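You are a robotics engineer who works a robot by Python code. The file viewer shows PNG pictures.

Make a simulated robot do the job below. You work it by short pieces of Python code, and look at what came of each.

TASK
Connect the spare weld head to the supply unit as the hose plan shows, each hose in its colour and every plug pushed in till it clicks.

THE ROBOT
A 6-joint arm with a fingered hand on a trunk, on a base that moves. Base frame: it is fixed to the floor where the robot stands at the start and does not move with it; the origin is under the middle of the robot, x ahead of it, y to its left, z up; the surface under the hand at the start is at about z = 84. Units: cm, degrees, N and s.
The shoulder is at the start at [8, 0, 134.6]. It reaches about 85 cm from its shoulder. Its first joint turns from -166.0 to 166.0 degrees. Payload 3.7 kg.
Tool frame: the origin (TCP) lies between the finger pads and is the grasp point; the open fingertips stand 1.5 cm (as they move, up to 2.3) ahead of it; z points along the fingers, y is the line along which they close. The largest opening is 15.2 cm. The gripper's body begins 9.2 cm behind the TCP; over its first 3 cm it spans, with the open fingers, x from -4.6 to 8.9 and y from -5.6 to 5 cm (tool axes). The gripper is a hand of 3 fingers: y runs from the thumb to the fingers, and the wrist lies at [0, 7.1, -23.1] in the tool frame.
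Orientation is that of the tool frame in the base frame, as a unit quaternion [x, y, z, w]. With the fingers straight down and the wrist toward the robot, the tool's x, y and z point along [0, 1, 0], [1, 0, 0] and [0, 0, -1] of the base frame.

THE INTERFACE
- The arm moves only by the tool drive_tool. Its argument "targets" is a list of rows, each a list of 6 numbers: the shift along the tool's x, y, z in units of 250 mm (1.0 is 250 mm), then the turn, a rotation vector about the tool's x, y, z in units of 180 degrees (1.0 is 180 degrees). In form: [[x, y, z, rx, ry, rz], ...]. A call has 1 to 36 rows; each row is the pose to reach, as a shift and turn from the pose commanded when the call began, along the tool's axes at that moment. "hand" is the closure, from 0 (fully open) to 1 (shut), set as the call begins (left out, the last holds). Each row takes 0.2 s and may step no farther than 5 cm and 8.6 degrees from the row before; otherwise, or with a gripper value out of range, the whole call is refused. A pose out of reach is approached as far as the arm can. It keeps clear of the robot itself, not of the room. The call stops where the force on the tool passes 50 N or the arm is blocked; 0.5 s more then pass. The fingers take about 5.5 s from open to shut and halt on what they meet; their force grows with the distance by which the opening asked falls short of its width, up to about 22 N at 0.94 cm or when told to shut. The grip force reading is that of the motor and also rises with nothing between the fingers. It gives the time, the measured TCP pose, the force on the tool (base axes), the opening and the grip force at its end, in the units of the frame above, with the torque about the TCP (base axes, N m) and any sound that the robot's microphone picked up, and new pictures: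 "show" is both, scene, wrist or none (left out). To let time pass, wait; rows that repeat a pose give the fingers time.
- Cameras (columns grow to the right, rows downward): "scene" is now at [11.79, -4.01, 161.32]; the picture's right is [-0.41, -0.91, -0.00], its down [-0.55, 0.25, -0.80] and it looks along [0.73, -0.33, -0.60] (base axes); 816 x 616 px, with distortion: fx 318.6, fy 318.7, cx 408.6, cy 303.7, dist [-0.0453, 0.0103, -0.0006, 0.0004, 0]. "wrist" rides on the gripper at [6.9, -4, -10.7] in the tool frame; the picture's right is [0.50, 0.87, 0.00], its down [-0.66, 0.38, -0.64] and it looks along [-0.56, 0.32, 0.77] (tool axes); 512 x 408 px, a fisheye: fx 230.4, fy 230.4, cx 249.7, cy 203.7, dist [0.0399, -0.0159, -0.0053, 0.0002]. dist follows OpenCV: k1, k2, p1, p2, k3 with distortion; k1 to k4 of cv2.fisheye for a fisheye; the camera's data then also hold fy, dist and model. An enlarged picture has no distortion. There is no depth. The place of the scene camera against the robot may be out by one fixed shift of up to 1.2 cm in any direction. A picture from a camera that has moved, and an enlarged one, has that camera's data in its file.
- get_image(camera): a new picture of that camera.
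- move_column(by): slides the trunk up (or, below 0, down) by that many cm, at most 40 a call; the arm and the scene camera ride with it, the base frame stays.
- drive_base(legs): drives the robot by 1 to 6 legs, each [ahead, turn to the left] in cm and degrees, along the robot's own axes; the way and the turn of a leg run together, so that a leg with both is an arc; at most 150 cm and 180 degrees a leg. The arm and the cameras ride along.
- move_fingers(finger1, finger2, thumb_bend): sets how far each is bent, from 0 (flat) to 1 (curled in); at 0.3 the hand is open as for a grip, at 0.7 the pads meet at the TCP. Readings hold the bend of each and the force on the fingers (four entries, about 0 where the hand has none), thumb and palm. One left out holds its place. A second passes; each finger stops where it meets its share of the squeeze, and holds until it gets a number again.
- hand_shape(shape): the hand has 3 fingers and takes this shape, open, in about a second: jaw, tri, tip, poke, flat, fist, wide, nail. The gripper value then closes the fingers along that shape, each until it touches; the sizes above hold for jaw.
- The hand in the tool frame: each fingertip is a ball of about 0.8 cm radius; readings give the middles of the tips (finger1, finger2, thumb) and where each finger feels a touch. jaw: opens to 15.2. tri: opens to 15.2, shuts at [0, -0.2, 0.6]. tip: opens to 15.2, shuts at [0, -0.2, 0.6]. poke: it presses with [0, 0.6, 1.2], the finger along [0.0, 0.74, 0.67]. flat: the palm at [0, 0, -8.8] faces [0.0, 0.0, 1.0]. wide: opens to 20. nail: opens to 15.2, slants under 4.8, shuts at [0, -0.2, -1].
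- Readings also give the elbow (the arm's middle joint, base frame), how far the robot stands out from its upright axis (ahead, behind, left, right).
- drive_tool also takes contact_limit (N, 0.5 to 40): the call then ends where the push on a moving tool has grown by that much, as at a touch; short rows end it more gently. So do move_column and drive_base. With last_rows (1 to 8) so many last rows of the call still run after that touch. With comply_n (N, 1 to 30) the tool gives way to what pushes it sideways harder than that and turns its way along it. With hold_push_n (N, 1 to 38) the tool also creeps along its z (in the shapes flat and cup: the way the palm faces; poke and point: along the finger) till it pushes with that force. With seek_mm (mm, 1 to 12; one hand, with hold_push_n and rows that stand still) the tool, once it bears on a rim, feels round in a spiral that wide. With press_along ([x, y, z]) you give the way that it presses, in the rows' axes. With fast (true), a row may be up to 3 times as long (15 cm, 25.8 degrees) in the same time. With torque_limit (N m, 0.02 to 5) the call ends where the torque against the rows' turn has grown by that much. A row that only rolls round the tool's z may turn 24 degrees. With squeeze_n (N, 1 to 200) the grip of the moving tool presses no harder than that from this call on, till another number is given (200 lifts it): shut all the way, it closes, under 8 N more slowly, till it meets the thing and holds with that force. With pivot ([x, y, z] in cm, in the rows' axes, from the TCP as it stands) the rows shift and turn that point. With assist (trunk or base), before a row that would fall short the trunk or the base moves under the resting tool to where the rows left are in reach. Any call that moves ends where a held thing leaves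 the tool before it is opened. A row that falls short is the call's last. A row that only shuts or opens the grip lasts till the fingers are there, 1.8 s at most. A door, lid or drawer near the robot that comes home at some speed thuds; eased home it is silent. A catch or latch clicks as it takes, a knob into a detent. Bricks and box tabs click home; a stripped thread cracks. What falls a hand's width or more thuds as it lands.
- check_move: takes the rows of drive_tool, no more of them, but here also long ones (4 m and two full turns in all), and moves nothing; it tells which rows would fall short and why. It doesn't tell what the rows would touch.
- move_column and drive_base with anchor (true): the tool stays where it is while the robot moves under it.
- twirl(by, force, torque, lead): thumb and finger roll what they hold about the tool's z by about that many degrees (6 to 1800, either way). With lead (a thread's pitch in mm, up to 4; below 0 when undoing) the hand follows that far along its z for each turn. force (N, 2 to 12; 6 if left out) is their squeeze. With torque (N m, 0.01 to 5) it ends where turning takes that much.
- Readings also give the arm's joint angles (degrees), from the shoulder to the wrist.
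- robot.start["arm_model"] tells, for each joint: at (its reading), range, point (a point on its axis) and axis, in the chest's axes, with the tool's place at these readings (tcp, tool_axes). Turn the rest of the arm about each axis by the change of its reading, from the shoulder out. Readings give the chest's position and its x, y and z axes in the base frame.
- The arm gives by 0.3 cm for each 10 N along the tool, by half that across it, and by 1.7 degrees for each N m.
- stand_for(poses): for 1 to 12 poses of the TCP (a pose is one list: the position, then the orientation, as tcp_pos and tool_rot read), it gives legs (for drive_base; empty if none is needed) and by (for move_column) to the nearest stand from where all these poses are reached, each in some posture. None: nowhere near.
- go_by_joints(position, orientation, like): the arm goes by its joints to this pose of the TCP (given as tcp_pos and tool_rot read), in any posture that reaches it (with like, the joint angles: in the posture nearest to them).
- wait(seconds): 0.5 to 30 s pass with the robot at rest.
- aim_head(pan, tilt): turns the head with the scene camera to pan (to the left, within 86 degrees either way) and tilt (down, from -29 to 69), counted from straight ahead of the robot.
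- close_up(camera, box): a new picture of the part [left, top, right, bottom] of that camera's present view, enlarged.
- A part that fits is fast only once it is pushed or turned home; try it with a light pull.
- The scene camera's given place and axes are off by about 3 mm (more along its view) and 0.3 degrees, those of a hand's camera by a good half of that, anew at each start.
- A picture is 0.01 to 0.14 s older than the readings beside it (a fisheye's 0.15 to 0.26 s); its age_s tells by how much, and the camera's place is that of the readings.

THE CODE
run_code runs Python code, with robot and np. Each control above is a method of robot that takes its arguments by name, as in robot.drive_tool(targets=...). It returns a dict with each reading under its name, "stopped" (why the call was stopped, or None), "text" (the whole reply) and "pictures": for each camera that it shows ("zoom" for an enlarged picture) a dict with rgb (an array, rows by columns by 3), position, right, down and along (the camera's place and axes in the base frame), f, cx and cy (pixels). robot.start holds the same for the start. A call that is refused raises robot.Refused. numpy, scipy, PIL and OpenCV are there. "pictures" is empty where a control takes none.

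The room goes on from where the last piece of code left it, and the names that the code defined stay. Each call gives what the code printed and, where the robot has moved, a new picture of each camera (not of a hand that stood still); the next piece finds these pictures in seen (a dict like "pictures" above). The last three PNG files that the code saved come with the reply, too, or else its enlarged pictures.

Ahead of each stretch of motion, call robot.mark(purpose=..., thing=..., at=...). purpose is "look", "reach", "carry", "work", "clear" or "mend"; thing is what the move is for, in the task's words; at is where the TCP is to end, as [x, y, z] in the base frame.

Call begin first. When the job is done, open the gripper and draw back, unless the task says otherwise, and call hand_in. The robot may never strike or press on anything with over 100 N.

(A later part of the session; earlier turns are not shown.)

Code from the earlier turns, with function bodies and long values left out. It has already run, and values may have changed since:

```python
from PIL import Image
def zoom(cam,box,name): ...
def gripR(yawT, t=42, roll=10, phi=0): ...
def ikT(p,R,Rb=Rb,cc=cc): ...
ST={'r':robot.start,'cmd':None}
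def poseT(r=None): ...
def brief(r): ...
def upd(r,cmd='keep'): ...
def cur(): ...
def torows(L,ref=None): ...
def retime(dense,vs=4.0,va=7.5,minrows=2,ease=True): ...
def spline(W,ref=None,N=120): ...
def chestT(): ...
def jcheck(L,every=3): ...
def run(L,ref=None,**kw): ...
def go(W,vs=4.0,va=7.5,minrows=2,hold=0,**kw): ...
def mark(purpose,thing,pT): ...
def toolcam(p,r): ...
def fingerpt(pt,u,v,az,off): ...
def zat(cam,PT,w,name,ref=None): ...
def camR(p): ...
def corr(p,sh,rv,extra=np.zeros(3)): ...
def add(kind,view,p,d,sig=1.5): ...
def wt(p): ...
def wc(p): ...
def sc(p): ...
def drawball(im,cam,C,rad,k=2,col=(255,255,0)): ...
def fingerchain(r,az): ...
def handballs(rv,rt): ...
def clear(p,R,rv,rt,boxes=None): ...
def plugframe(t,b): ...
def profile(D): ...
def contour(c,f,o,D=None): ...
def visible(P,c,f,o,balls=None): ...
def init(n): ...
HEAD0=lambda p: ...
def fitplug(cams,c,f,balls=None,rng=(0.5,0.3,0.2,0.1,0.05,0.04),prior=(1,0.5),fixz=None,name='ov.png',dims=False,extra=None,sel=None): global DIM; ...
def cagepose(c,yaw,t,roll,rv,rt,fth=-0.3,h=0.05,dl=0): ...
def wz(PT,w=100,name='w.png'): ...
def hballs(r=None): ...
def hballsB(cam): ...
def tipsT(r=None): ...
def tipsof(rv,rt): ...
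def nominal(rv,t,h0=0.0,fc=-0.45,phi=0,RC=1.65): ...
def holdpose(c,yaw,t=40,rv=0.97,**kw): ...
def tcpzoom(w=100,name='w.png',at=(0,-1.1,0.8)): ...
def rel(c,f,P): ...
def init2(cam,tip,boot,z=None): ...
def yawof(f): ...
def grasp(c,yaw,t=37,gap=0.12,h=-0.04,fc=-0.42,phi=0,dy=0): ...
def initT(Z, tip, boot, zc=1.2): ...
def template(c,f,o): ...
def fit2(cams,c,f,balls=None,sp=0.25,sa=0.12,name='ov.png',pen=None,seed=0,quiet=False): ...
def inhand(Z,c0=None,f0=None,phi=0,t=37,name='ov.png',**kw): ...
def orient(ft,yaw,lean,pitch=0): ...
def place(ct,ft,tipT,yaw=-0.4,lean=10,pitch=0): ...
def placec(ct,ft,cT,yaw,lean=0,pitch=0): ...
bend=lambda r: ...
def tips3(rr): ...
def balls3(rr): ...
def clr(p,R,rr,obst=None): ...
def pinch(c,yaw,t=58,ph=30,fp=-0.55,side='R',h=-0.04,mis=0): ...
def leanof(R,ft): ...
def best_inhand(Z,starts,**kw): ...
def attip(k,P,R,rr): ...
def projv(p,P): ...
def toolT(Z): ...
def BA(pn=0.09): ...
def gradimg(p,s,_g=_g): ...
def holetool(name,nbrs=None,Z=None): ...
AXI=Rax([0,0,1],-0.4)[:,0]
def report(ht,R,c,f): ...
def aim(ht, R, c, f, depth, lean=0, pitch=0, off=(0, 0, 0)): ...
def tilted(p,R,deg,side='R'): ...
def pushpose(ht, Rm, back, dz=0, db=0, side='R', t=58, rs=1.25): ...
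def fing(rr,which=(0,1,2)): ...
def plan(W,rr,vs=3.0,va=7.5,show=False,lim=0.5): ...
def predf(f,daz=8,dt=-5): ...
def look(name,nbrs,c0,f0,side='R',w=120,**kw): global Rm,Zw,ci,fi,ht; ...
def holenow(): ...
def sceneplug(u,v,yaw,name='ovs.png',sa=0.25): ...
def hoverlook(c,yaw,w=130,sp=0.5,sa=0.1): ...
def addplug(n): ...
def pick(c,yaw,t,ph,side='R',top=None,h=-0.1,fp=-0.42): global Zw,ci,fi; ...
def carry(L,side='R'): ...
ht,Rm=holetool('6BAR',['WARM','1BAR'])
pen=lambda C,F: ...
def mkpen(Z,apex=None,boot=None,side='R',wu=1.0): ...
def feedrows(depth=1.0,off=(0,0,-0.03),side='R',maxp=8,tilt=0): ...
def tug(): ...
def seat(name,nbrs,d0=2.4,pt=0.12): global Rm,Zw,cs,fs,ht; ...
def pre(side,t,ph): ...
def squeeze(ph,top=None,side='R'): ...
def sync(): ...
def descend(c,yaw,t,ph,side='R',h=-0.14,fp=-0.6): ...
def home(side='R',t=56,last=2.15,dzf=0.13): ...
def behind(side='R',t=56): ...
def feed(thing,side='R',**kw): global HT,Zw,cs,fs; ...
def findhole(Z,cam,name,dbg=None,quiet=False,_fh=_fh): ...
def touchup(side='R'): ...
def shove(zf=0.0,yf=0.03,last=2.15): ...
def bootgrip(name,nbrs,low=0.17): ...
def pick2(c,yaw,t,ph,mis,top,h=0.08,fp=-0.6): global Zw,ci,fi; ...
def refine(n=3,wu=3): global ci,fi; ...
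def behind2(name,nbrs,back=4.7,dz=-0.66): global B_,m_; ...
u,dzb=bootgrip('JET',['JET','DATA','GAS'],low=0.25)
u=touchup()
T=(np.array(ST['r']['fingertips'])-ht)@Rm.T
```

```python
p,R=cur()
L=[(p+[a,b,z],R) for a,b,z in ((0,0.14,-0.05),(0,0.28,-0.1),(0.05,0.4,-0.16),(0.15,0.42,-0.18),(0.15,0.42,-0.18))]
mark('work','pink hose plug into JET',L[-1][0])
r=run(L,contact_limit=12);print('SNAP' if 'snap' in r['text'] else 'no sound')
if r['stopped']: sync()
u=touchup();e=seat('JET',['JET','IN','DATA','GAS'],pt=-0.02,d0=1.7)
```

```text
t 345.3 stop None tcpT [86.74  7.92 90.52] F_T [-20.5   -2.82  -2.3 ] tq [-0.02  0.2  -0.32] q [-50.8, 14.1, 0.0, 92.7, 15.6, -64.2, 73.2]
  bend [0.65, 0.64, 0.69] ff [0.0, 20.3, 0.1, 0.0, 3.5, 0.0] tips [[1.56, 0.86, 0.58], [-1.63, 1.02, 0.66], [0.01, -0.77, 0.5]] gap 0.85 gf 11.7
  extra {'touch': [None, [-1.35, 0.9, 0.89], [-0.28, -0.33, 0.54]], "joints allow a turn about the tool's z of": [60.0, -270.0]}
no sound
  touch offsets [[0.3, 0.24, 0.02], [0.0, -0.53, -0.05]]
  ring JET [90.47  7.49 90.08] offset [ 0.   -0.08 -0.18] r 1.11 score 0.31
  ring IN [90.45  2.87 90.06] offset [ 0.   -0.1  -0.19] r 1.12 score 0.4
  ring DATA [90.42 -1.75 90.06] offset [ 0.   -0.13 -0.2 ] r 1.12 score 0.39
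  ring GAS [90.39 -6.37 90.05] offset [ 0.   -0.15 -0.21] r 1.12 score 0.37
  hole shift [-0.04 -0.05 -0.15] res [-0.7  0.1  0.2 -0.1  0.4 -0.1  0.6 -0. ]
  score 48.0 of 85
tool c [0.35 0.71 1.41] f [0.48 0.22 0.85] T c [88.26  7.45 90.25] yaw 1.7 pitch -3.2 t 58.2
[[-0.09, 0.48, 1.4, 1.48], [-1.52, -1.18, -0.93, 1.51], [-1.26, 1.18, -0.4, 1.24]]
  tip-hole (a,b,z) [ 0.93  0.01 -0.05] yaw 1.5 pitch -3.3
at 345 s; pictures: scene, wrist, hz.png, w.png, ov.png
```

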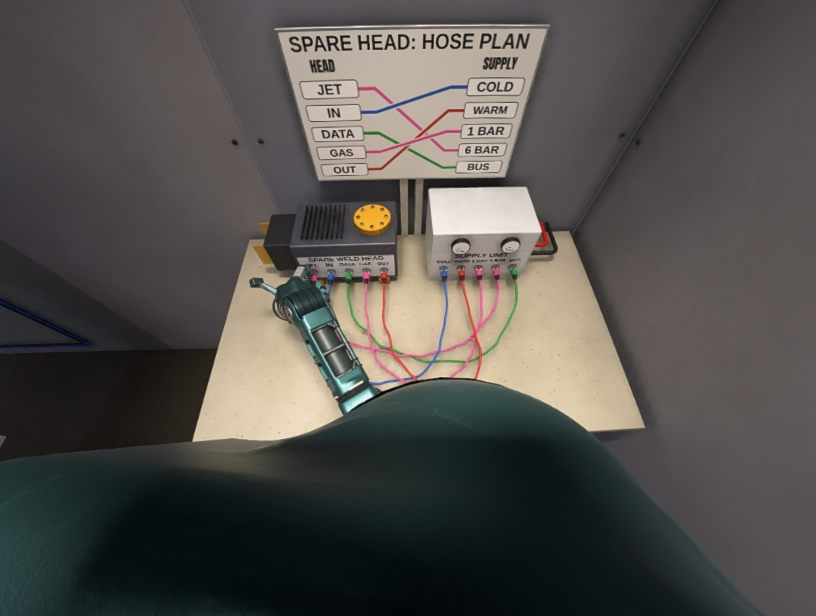

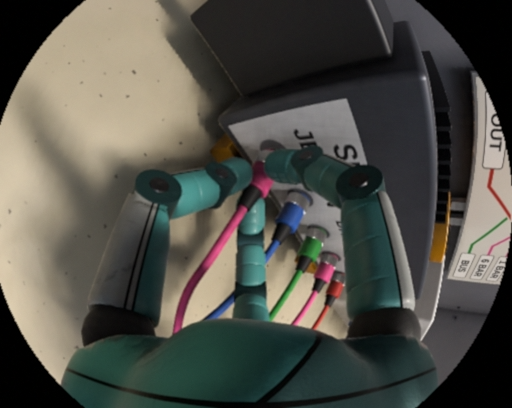

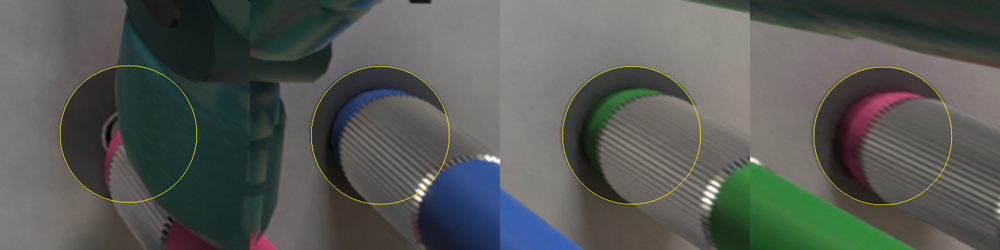

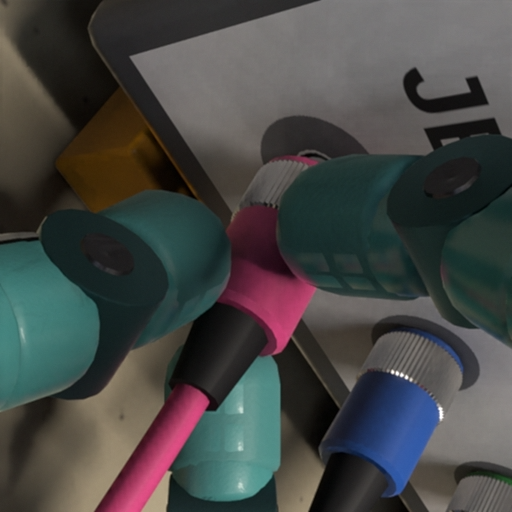

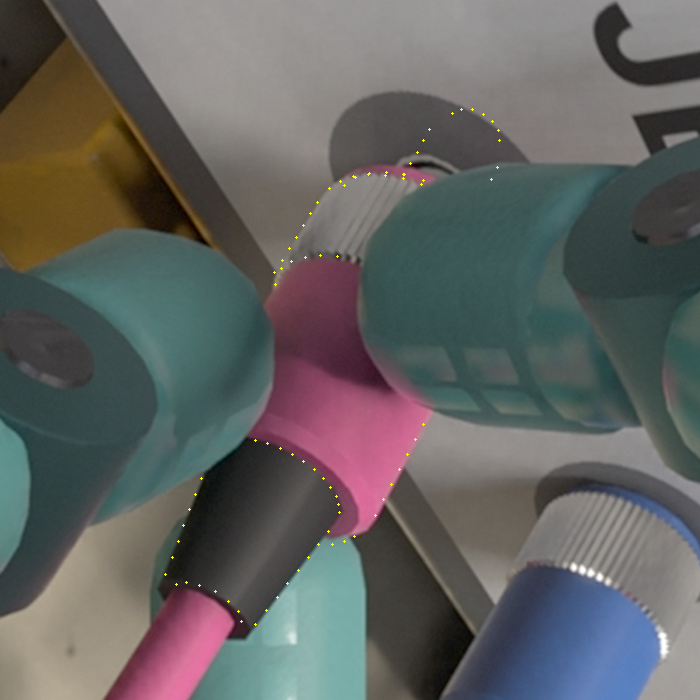

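```python
p,R=cur()
mark('mend','pink hose plug into JET',p+[-2.4,-0.45,0])
r=run([(p+np.array([-1.35,-0.35,0.0])*s,R) for s in (0.3,0.65,0.9,1)])
if r['stopped']: sync()
fing([1.75,1.95,1.8])
e=seat('JET',['JET','IN','DATA','GAS'],pt=0.0,d0=2.0)
B_=Rm@(cs-2.42*fs-ht);print('boot',B_)
```

```text
t 346.6 stop None tcpT [86.64  7.5  90.67] F_T [-5.3  -0.37 -2.5 ] tq [ 0.04  0.08 -0.09] q [-50.8, 12.5, 0.0, 95.0, 15.6, -64.1, 72.6]
  bend [0.65, 0.65, 0.68] ff [0.0, 5.0, 0.0, 0.0, 0.1, 0.1] tips [[1.56, 0.86, 0.58], [-1.5, 0.81, 0.75], [0.0, -1.53, 0.78]] gap 1.4 gf 2.8
  extra {'touch': [None, [-0.96, 0.69, 1.09], None], "joints allow a turn about the tool's z of": [60.0, -270.0]}
t 347.6 stop None tcpT [86.72  7.7  90.88] F_T [-4.04 -1.18 -0.5 ] tq [ 0.02  0.04 -0.04] q [-50.8, 12.6, 0.0, 95.0, 15.5, -64.0, 72.5]
  bend [0.65, 0.64, 0.64] ff [0.0, 3.8, 0.0, 0.0, 0.0, 0.0] tips [[1.56, 0.86, 0.58], [-1.67, 0.9, 0.79], [-0.03, -1.89, 0.54]] gap 1.79 gf 2.2
  extra {'mean force': [-3.37, 0.46, -0.93], 'touch': [None, [-1.13, 0.71, 1.23], None]}
  ring JET [90.47  7.57 90.08] offset [ 0.    0.   -0.18] r 1.11 score 0.34
  ring IN [90.45  2.91 90.05] offset [ 0.   -0.06 -0.2 ] r 1.12 score 0.35
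  ring DATA [90.42 -1.7  90.05] offset [ 0.   -0.08 -0.21] r 1.12 score 0.39
  ring GAS [90.39 -6.32 90.04] offset [ 0.   -0.1  -0.22] r 1.12 score 0.37
  hole shift [-0.07  0.04 -0.13] res [-0.4  0.7 -0.1 -0.9  0.3 -0.2  0.8  0.2]
  score 63.0 of 111
tool c [0.43 0.4  1.74] f [0.45 0.23 0.86] T c [88.49  7.55 90.38] yaw 0.4 pitch -3.4 t 59.6
[[-0.39, 0.17, 1.63, 1.64], [-1.65, -1.45, -0.87, 1.69], [-1.78, 1.79, -0.72, 1.93]]
  tip-hole (a,b,z) [ 0.96  0.   -0.04] yaw 0.3 pitch -3.5
boot [-4.39 -0.03  0.28]
at 348 s; pictures: scene, wrist, hz.png, w.png, ov.png
```

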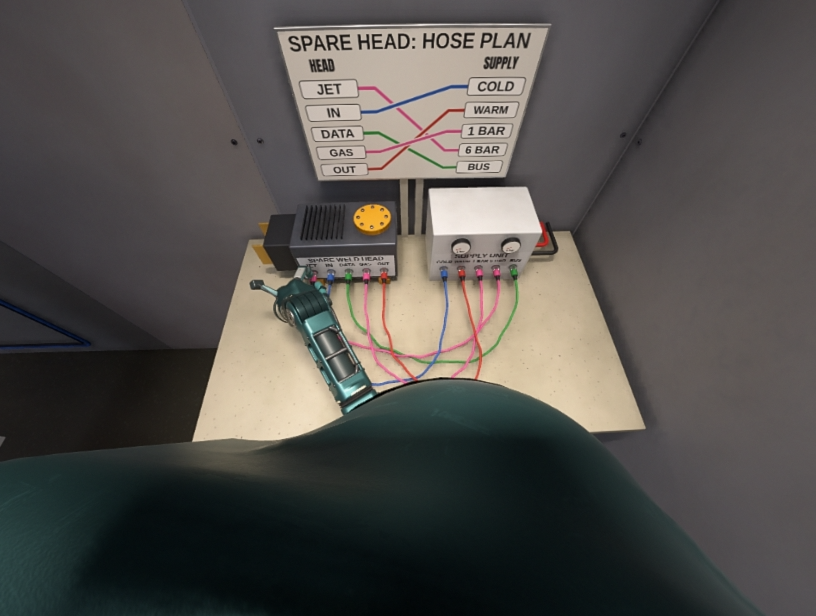

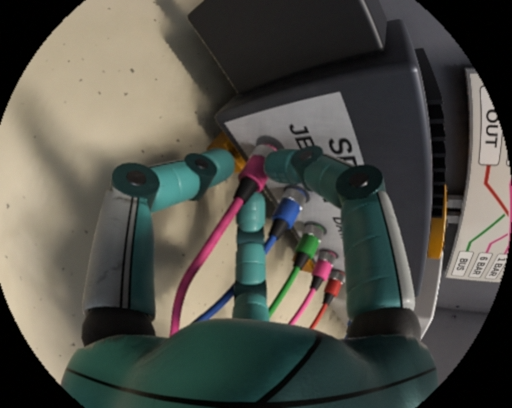

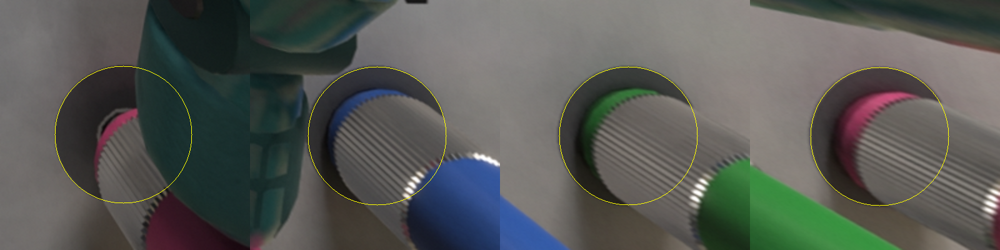

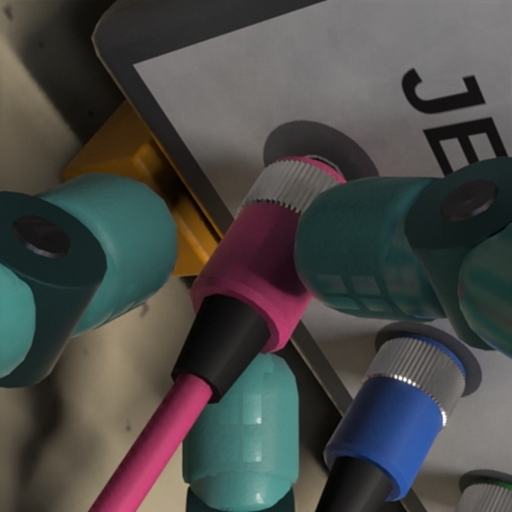

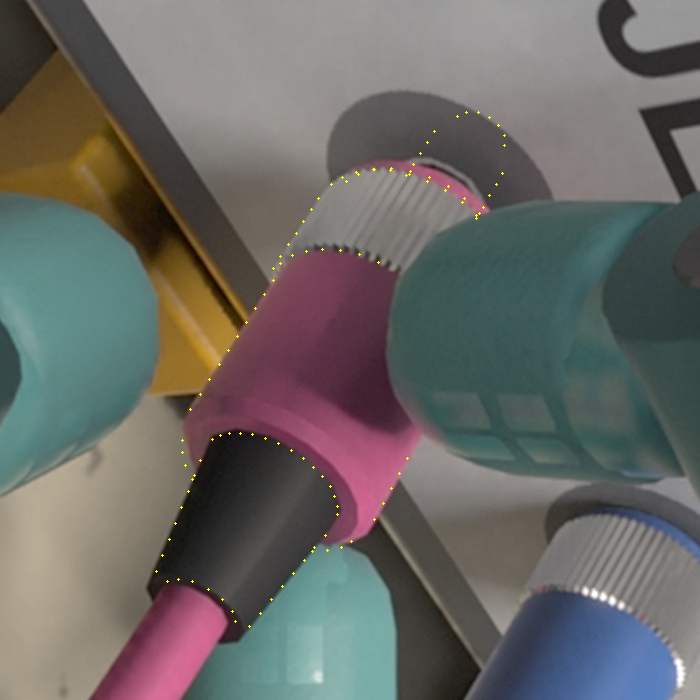

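```python
PP=pushpose(ht,Rm,4.75,dz=0.02,db=-0.12,t=56);p0,R0=cur();print(PP[0]-p0)
r=go([(p0+[-0.6,-0.08,0.02],R0),PP],vs=0.5,hold=1)
e=seat('JET',['JET','DATA','GAS'],pt=0.0,d0=2.0)
B_=Rm@(cs-2.42*fs-ht);tp=tips3([1.25]*3);m_=Rm@((tp[1]+tp[2])/2+[0,0,0.08]-ht);print('boot',B_,'tips would close at',m_)
```

```text
[-1.18 -0.24  0.25]
t 348.9 stop None tcpT [85.58  7.57 91.12] F_T [ 0.96 -0.28 -0.2 ] tq [0.02 0.01 0.01] q [-51.1, 10.9, 0.0, 98.0, 15.5, -65.2, 72.6]
  bend [0.65, 0.65, 0.64] ff [0.0, 0.0, 0.1, 0.0, 0.0, 0.0] tips [[1.56, 0.86, 0.58], [-1.6, 0.87, 0.68], [-0.03, -1.89, 0.54]] gap 1.79 gf 0.1
  extra {"joints allow a turn about the tool's z of": [60.0, -270.0]}
  ring JET [90.47  7.51 90.05] offset [ 0.   -0.05 -0.2 ] r 1.1 score 0.43
  ring DATA [90.42 -1.7  90.05] offset [ 0.   -0.08 -0.21] r 1.12 score 0.42
  ring GAS [90.39 -6.31 90.05] offset [ 0.   -0.09 -0.21] r 1.12 score 0.38
  hole shift [-0.04 -0.02 -0.17] res [-0.2 -0.2  0.4  0.1  0.1  0.1]
  score 71.6 of 120
tool c [0.7  0.31 2.84] f [0.45 0.28 0.85] T c [88.37  7.65 90.18] yaw -1.3 pitch -1.4 t 57.7
[[-1.37, -0.08, 2.07, 2.07], [-2.71, -1.69, -0.3, 1.71], [-2.9, 1.48, -0.24, 1.5]]
  tip-hole (a,b,z) [ 0.98 -0.01 -0.04] yaw -1.4 pitch -1.5
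boot [-4.37  0.11  0.1 ] tips would close at [-4.51 -0.01  0.08]
at 349 s; pictures: scene, wrist, hz.png, w.png, ov.png
```

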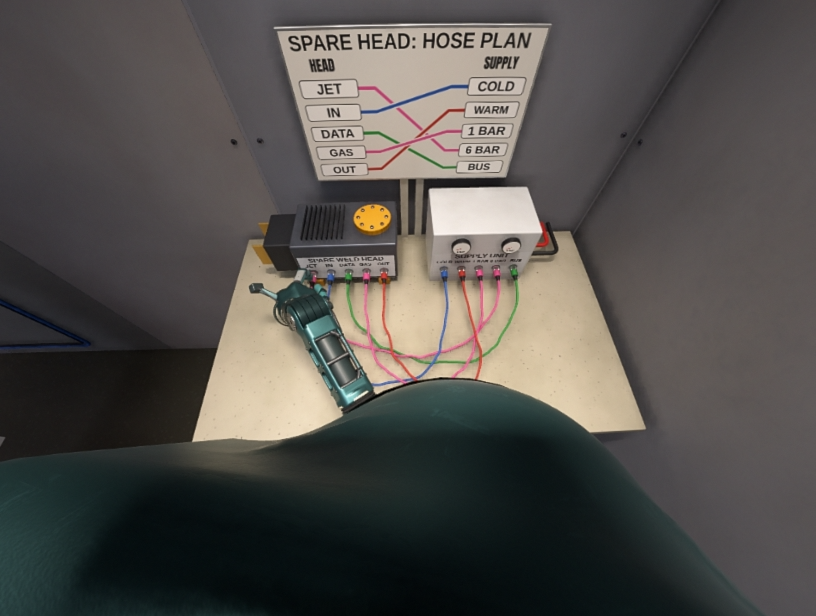

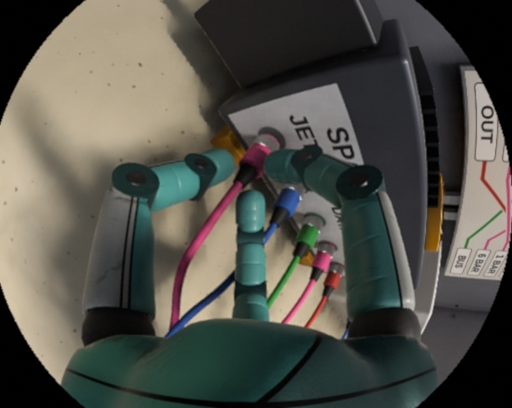

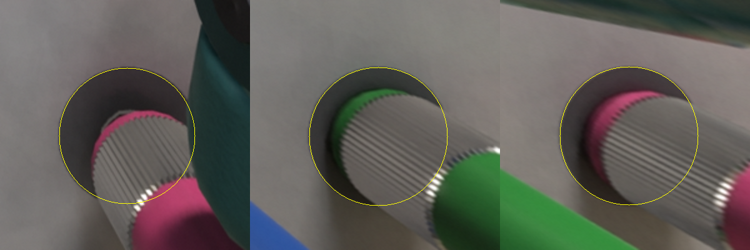

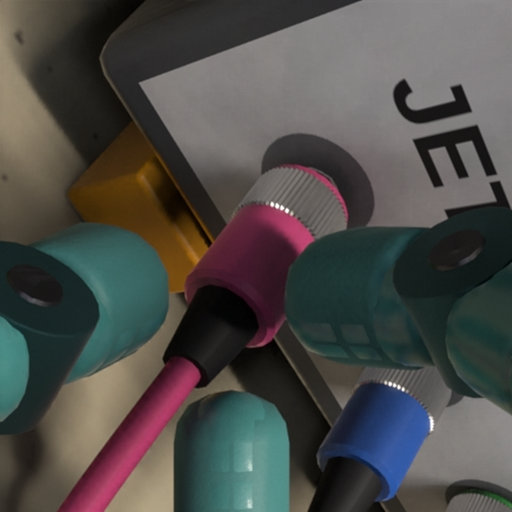

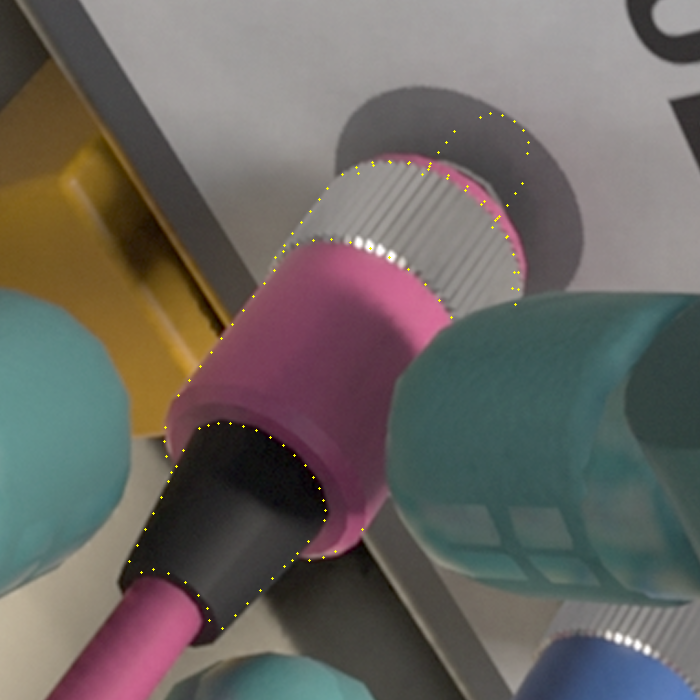

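```python
fing([0.92]*3,which=(1,2));u=touchup();e=seat('JET',['JET','DATA','GAS'],pt=0.0,d0=2.0)
T=(np.array(ST['r']['fingertips'])-ht)@Rm.T;print('boot',Rm@(cs-2.42*fs-ht),'tips',T)
```

```text
t 350.2 stop None tcpT [85.63  7.53 91.17] F_T [-1.45  0.74  0.7 ] tq [ 0.02 -0.02 -0.03] q [-51.1, 10.9, 0.0, 98.0, 15.5, -65.3, 72.7]
  bend [0.65, 0.67, 0.69] ff [0.0, 2.4, 0.0, 0.0, 2.3, 0.0] tips [[1.56, 0.86, 0.58], [-1.06, 0.74, 0.85], [0.06, -0.96, 0.63]] gap 1.04 gf 2.6
  extra {'mean force': [-0.25, -0.14, -0.05], 'touch': [None, [-0.98, 0.01, 0.87], [-0.47, -0.63, 0.91]]}
  touch offsets [[-0.15, 0.67, -0.26], [0.07, -0.55, -0.4]]
  ring JET [90.47  7.47 90.01] offset [ 0.   -0.1  -0.25] r 1.11 score 0.43
  ring DATA [90.42 -1.79 90.01] offset [ 0.   -0.17 -0.25] r 1.12 score 0.42
  ring GAS [90.39 -6.43 90.02] offset [ 0.   -0.21 -0.24] r 1.13 score 0.38
  hole shift [-0.1  -0.04 -0.16] res [ 0.  -0.2  0.3  0.1 -0.  -0. ]
  score 50.8 of 94
tool c [0.72 0.34 2.84] f [0.46 0.27 0.85] T c [88.43  7.59 90.25] yaw -0.3 pitch -1.6 t 57.8
[[-1.39, -0.03, 2.04, 2.04], [-2.4, -1.24, -0.08, 1.25], [-2.53, 0.79, 0.14, 0.8]]
  tip-hole (a,b,z) [ 0.98  0.01 -0.05] yaw -0.5 pitch -1.5
boot [-4.37  0.05  0.09] tips [[-3.29  0.01  2.1 ]
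 [-4.36 -1.19  0.01]
 [-4.47  0.84  0.23]]
at 350 s; pictures: scene, wrist, hz.png, w.png, ov.png
```

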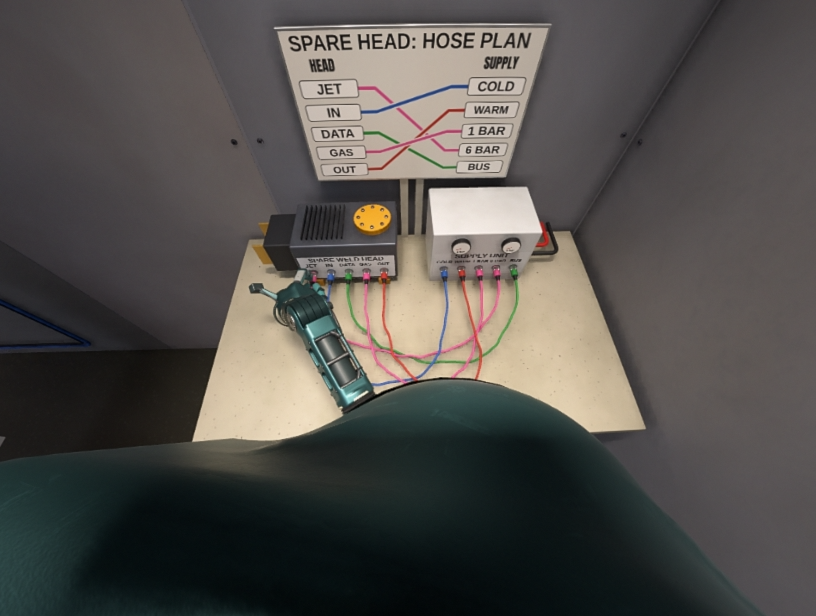

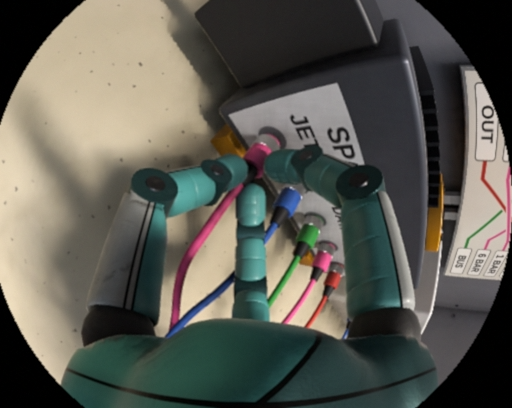

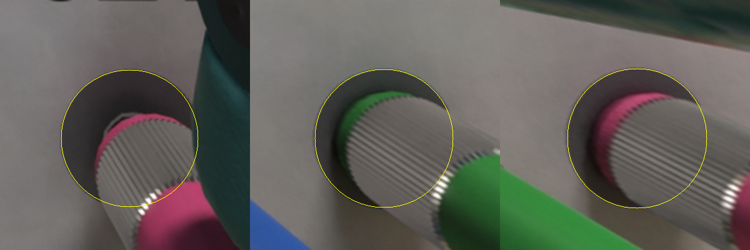

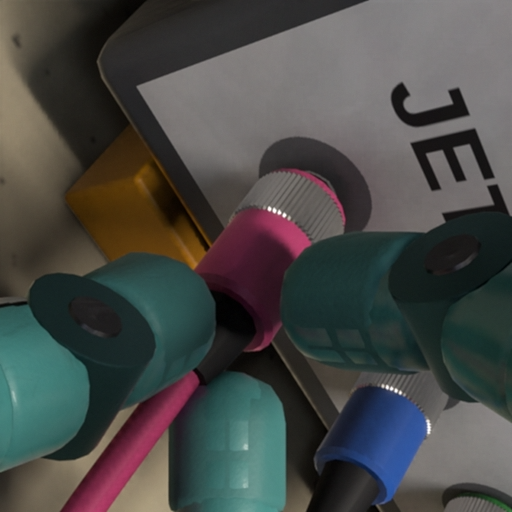

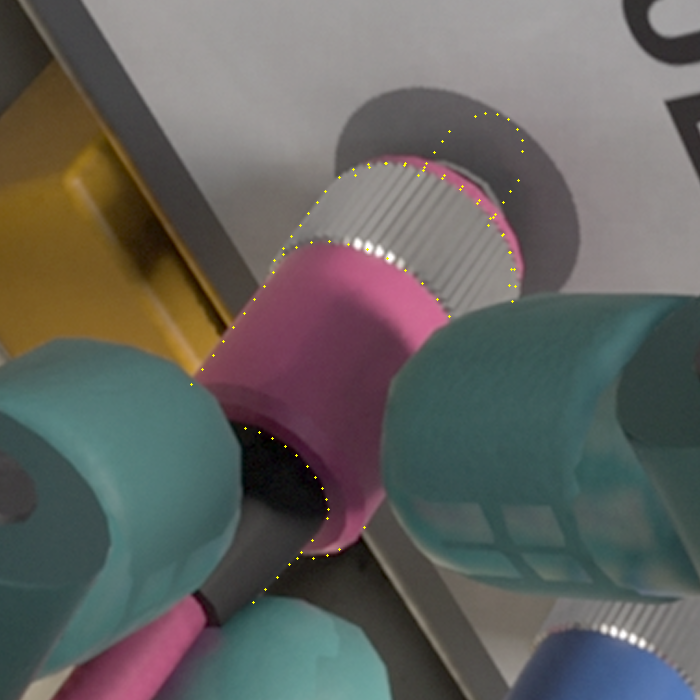

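```python
p0,R0=cur()
L=[(p0+AXI*a+[0,b,z],R0) for a,b,z in ((0.08,0,-0.14),(0.22,0,-0.25))]+[(p0+AXI*a+[0,-0.1*max(0,a-0.6),-0.27],R0) for a in np.linspace(0.44,2.2,9)];L+=[L[-1]]
mark('work','pink hose plug into JET',L[-1][0])
r=run(L,contact_limit=32);print('SNAP' if 'snap' in r['text'] else 'no sound');tcpzoom(120,at=(0.3,0.1,2.2),name='w1.png')
if r['stopped']: sync()
```

```text
t 352.7 stop None tcpT [86.48  7.41 90.88] F_T [-21.65   0.27   3.  ] tq [0.03 0.19 0.03] q [-49.7, 12.9, 0.0, 94.8, 17.1, -65.3, 71.1]
  bend [0.65, 0.68, 0.68] ff [0.0, 10.1, 0.0, 0.0, 13.3, 0.0] tips [[1.56, 0.86, 0.58], [-1.12, 0.71, 0.58], [0.03, -1.08, 0.6]] gap 1.04 gf 11.4
  extra {'touch': [None, [-0.91, 0.52, 1.18], [-0.03, -0.73, 1.01]], "joints allow a turn about the tool's z of": [60.0, -270.0]}
no sound
at 353 s; pictures: scene, wrist, w1.png
```

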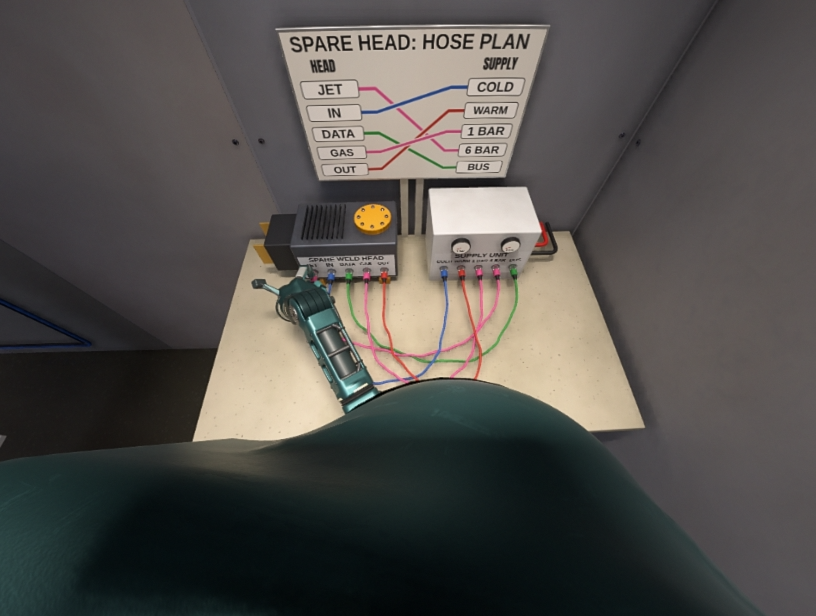

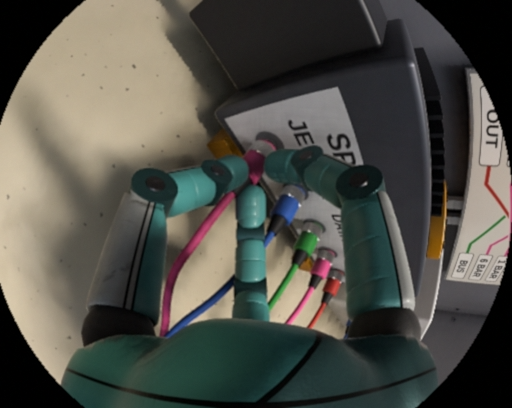

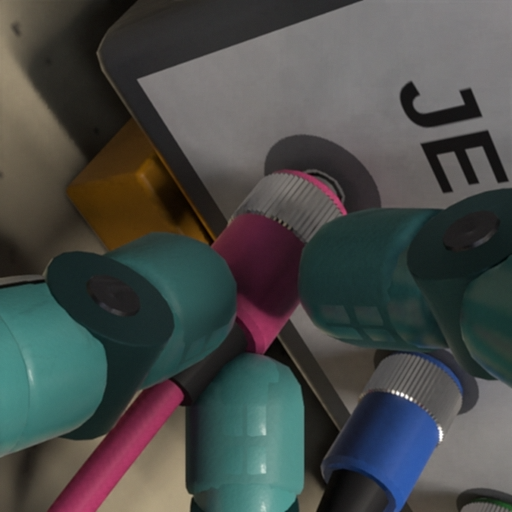

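```python
u=touchup();e=seat('JET',['JET','DATA','GAS'],pt=0.06,d0=1.95)
T=(np.array(ST['r']['fingertips'])-ht)@Rm.T;print('boot',Rm@(cs-2.42*fs-ht),'tips',T)
```

```text
touch offsets [[0.54, 0.27, -0.27], [0.41, -0.33, -0.13]]
  ring JET [90.47  7.47 90.09] offset [ 0.   -0.1  -0.17] r 1.12 score 0.36
  ring DATA [90.42 -1.76 90.1 ] offset [ 0.   -0.13 -0.15] r 1.12 score 0.39
  ring GAS [90.39 -6.36 90.11] offset [ 0.   -0.14 -0.15] r 1.12 score 0.38
  hole shift [-0.05 -0.06 -0.11] res [ 0.3 -0.4 -0.2  0.1 -0.1  0.4]
  score 41.6 of 84
tool c [0.43 0.08 2.1 ] f [0.5  0.3  0.81] T c [88.45  7.56 90.04] yaw -0.2 pitch 1.3 t 54.3
[[-0.43, -0.11, 1.99, 2.0], [-1.83, -1.33, 0.05, 1.33], [-1.76, 0.8, 0.12, 0.81]]
  tip-hole (a,b,z) [ 0.94  0.03 -0.03] yaw -0.3 pitch 1.3
boot [-4.42  0.07 -0.14] tips [[-2.47 -0.06  1.89]
 [-3.83 -1.27 -0.08]
 [-3.76  0.86 -0.01]]
at 353 s; pictures: hz.png, w.png, ov.png
```

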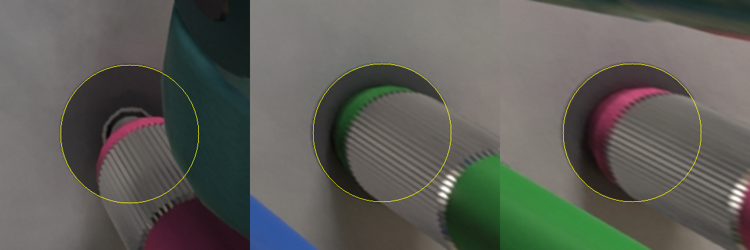

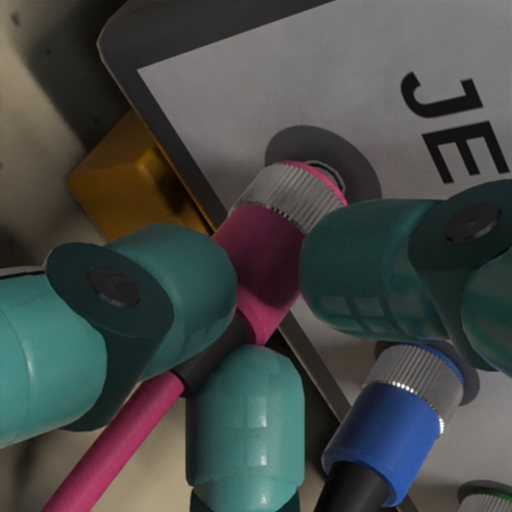

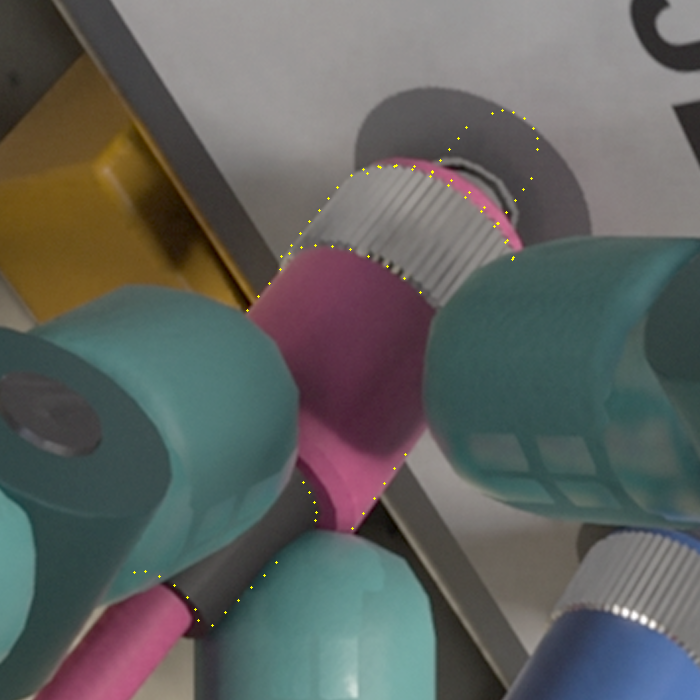

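```python
p,R=cur()
L=[(p+[a,b,z],R) for a,b,z in ((0.05,0,0.1),(0.12,0.02,0.2),(0.25,0.03,0.27),(0.4,0.02,0.3),(0.5,0.0,0.3),(0.5,0,0.3))]
r=run(L,contact_limit=14);print('SNAP' if 'snap' in r['text'] else 'no sound')
if r['stopped']: sync()
u=touchup();e=seat('JET',['JET','DATA','GAS'],pt=0.0,d0=1.6)
```

```text
t 354.1 stop None tcpT [87.04  7.55 91.21] F_T [-24.38   0.43   3.4 ] tq [-0.03  0.27  0.  ] q [-49.4, 13.7, 0.0, 94.1, 17.4, -65.7, 70.8]
  bend [0.65, 0.67, 0.68] ff [0.0, 9.9, 0.1, 0.0, 14.9, 0.1] tips [[1.56, 0.86, 0.58], [-1.24, 0.72, 0.61], [0.03, -1.08, 0.6]] gap 1.06 gf 12.0
  extra {'touch': [None, [-1.01, 0.36, 1.41], [0.04, -0.84, 1.02]], "joints allow a turn about the tool's z of": [60.0, -270.0], 'heard': 'snap'}
SNAP
  touch offsets [[0.67, 0.43, -0.44], [0.42, -0.2, -0.13]]
  ring JET [90.47  7.55 90.11] offset [ 0.   -0.02 -0.15] r 1.1 score 0.31
  ring DATA [90.42 -1.66 90.09] offset [ 0.   -0.04 -0.17] r 1.12 score 0.4
  ring GAS [90.39 -6.29 90.09] offset [ 0.   -0.07 -0.17] r 1.12 score 0.37
  hole shift [-0.03  0.01 -0.13] res [-0.3 -0.   0.5  0.2  0.2 -0.2]
  score 43.9 of 84
tool c [0.36 0.05 2.03] f [0.48 0.29 0.83] T c [88.9   7.69 90.33] yaw -0.4 pitch -0.8 t 56.2
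[[-0.4, -0.1, 2.01, 2.01], [-1.75, -1.4, -0.08, 1.4], [-1.67, 0.8, 0.09, 0.8]]
  tip-hole (a,b,z) [ 1.34  0.03 -0.02] yaw -0.6 pitch -0.8
at 354 s; pictures: scene, wrist, hz.png, w.png, ov.png
```

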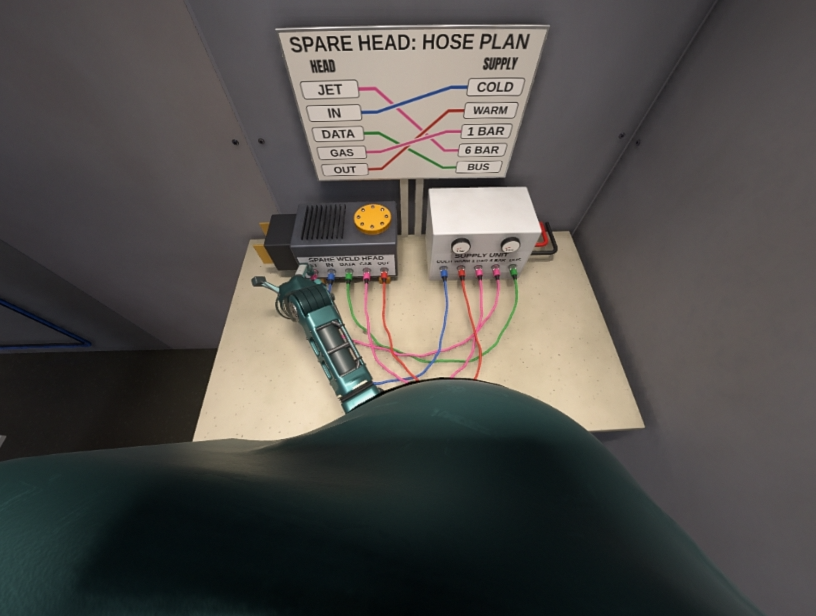

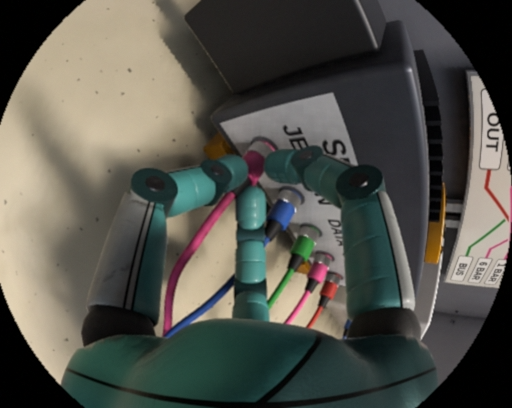

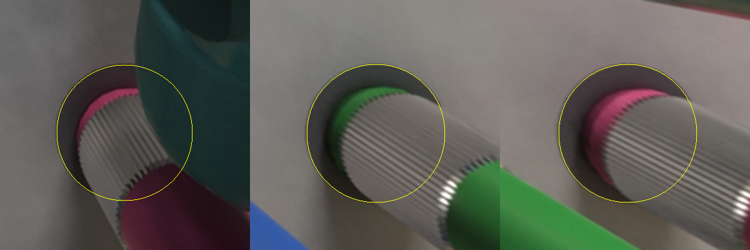

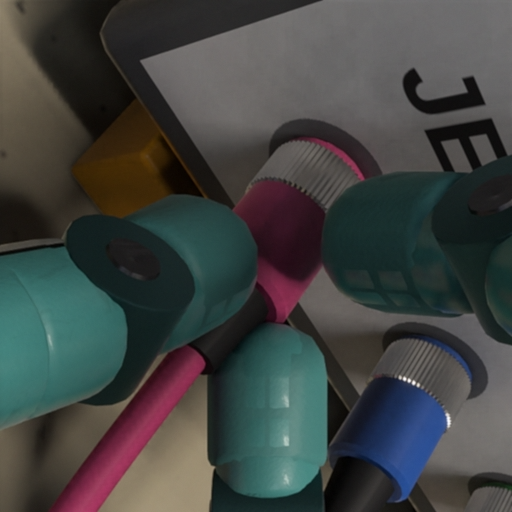

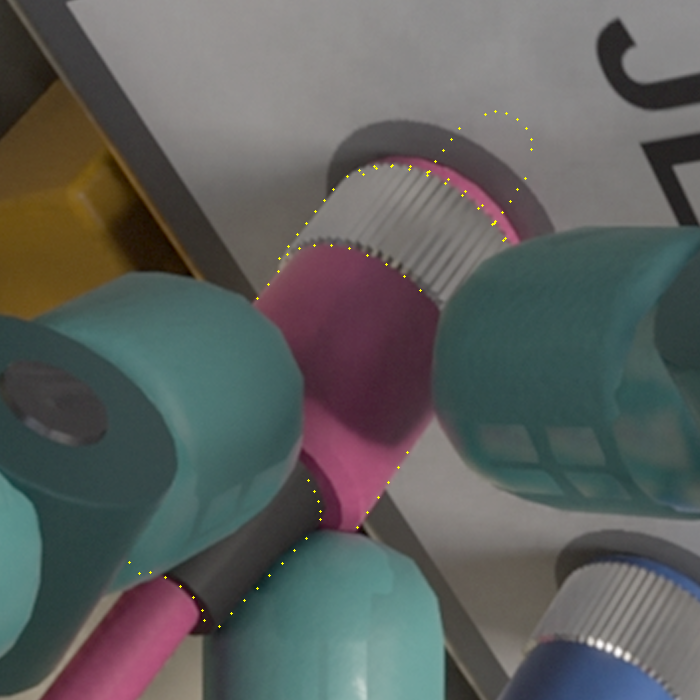

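```python
r=tug()
if r['stopped']: sync()
addplug('JET');ST['busy']=None
p,R=cur();ro=[1.7,2.0,2.0]
W=[(p+[-1.6,0,2.8],R),([78,12,99],gripR(8,t=54,roll=0,phi=30)),([70,21,103],gripR(22,t=52,roll=0,phi=30))]
L=plan(W,ro,vs=2.0,lim=0.2);print(ST['ok'],[clr(pp,RR,[min(8.4,2+0.3*(k+1))]*3)[1] for k,(pp,RR) in enumerate(L)],clr(*L[-1],[8.4]*3))
tx=robot.check_move(targets=torows(L))['text'];print(tx)
if ST['ok'] and 'would fall short' not in tx:
    mark('clear','pink hose plug in JET',L[-1][0]);fing(ro)
    r=run(L+[L[-1]]*8,hand=0.0)
zoom('scene',[280,225,560,405],'s.png')
```

```text
t 355.6 stop None tcpT [86.27  7.36 91.15] F_T [1.62 2.52 1.2 ] tq [0.   0.   0.03] q [-50.4, 11.8, 0.0, 97.1, 15.9, -65.8, 71.8]
  bend [0.65, 0.68, 0.69] ff [0.0, 0.8, 0.1, 0.0, 1.8, 0.0] tips [[1.56, 0.86, 0.58], [-1.06, 0.54, 0.58], [-0.01, -1.1, 0.72]] gap 1.09 gf 1.5
  extra {'touch': [None, [-0.91, -0.03, 0.83], [-0.55, -0.72, 1.0]], "joints allow a turn about the tool's z of": [60.0, -270.0]}
rows 15 box ['bootJET', 0.25, 44] row 0 table 5.84 q4 123.0 q5 14.0 16.0 q6 -97.0 -67.0 q7 72.0 83.0 D 44.8 elbow 102 dq 5.0
True [0.52, 1.43, 3.0, 4.66, 5.83, 6.97, 8.2, 9.66, 11.28, 13.0, 14.7, 16.09, 17.45, 18.29, 18.61] ['bootJET', 17.61, 29, 14.35]
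every row is in reach
fingertips at the last pose, as now bent (base frame): [[74.5, -4.6, 104.0], [73.0, -5.7, 102.1], [73.1, -3.7, 102.0]]
t 356.9 stop None tcpT [86.28  7.4  91.15] F_T [-0.28  0.75  0.6 ] tq [ 0.02 -0.03 -0.03] q [-50.4, 11.9, 0.0, 97.0, 15.8, -65.9, 71.8]
  bend [0.65, 0.64, 0.63] ff [0.0, 0.0, 0.0, 0.1, 0.0, 0.0] tips [[1.56, 0.86, 0.58], [-1.8, 1.01, 0.58], [-0.04, -2.22, 0.57]] gap 1.97 gf 0.1
  extra {'mean force': [0.57, 0.12, 0.43]}
t 361.6 stop None tcpT [ 70.01  20.98 102.85] F_T [1.   0.48 0.  ] tq [-0.01 -0.    0.  ] q [-73.3, 16.1, 0.0, 122.2, 15.8, -97.1, 82.6]
  bend [0.3, 0.3, 0.3] ff [0.0, 0.0, 0.1, 0.0, 0.0, 0.0] tips [[7.35, 4.25, 0.64], [-7.33, 4.2, 0.63], [-0.01, -8.39, 0.58]] gap 15.19 gf 0.0
  extra {'mean force': [0.07, 0.06, 0.13], "joints allow a turn about the tool's z of": [80.0, -20.0]}
at 362 s; pictures: scene, wrist, w2.png, s.png
```

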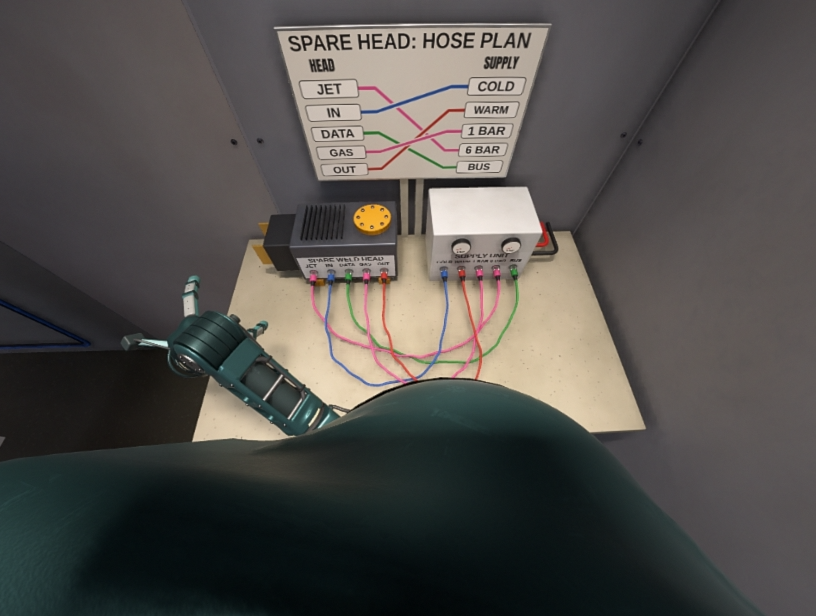

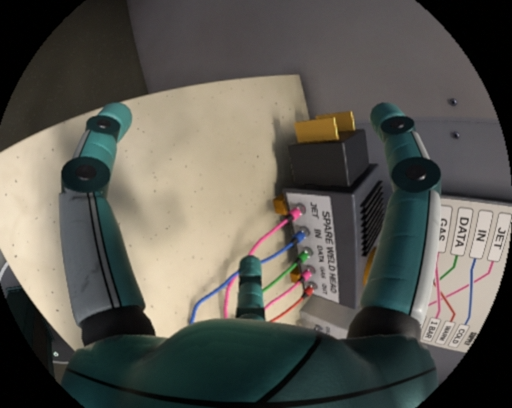

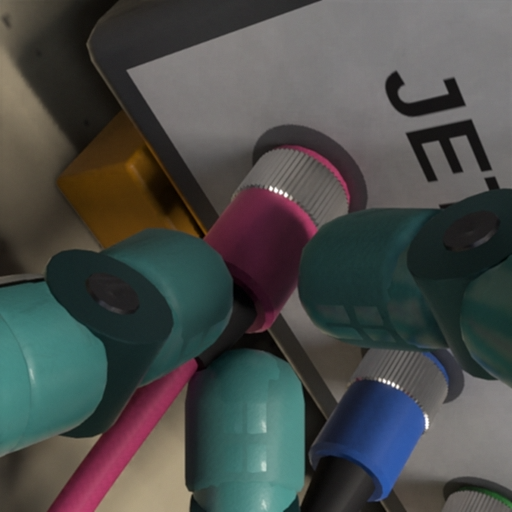

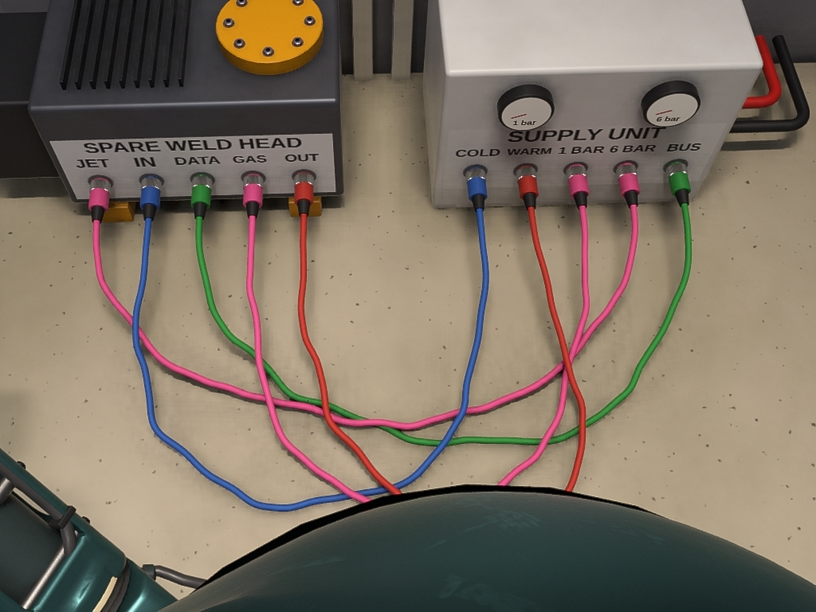

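```python
A=zoom('scene',[300,240,400,315],'a.png');B=zoom('scene',[430,235,530,310],'b.png')
C=zoom('scene',[440,315,520,375],'c.png');D=zoom('scene',[285,30,545,225],'d.png')
Image.fromarray(np.concatenate([np.asarray(A['rgb']),np.asarray(B['rgb'])],1)).save('seats.png')
Image.fromarray(np.concatenate([np.asarray(C['rgb']),np.asarray(D['rgb'])],1)).save('plan.png')
```

```text
at 362 s; pictures: d.png, seats.png, plan.png
```

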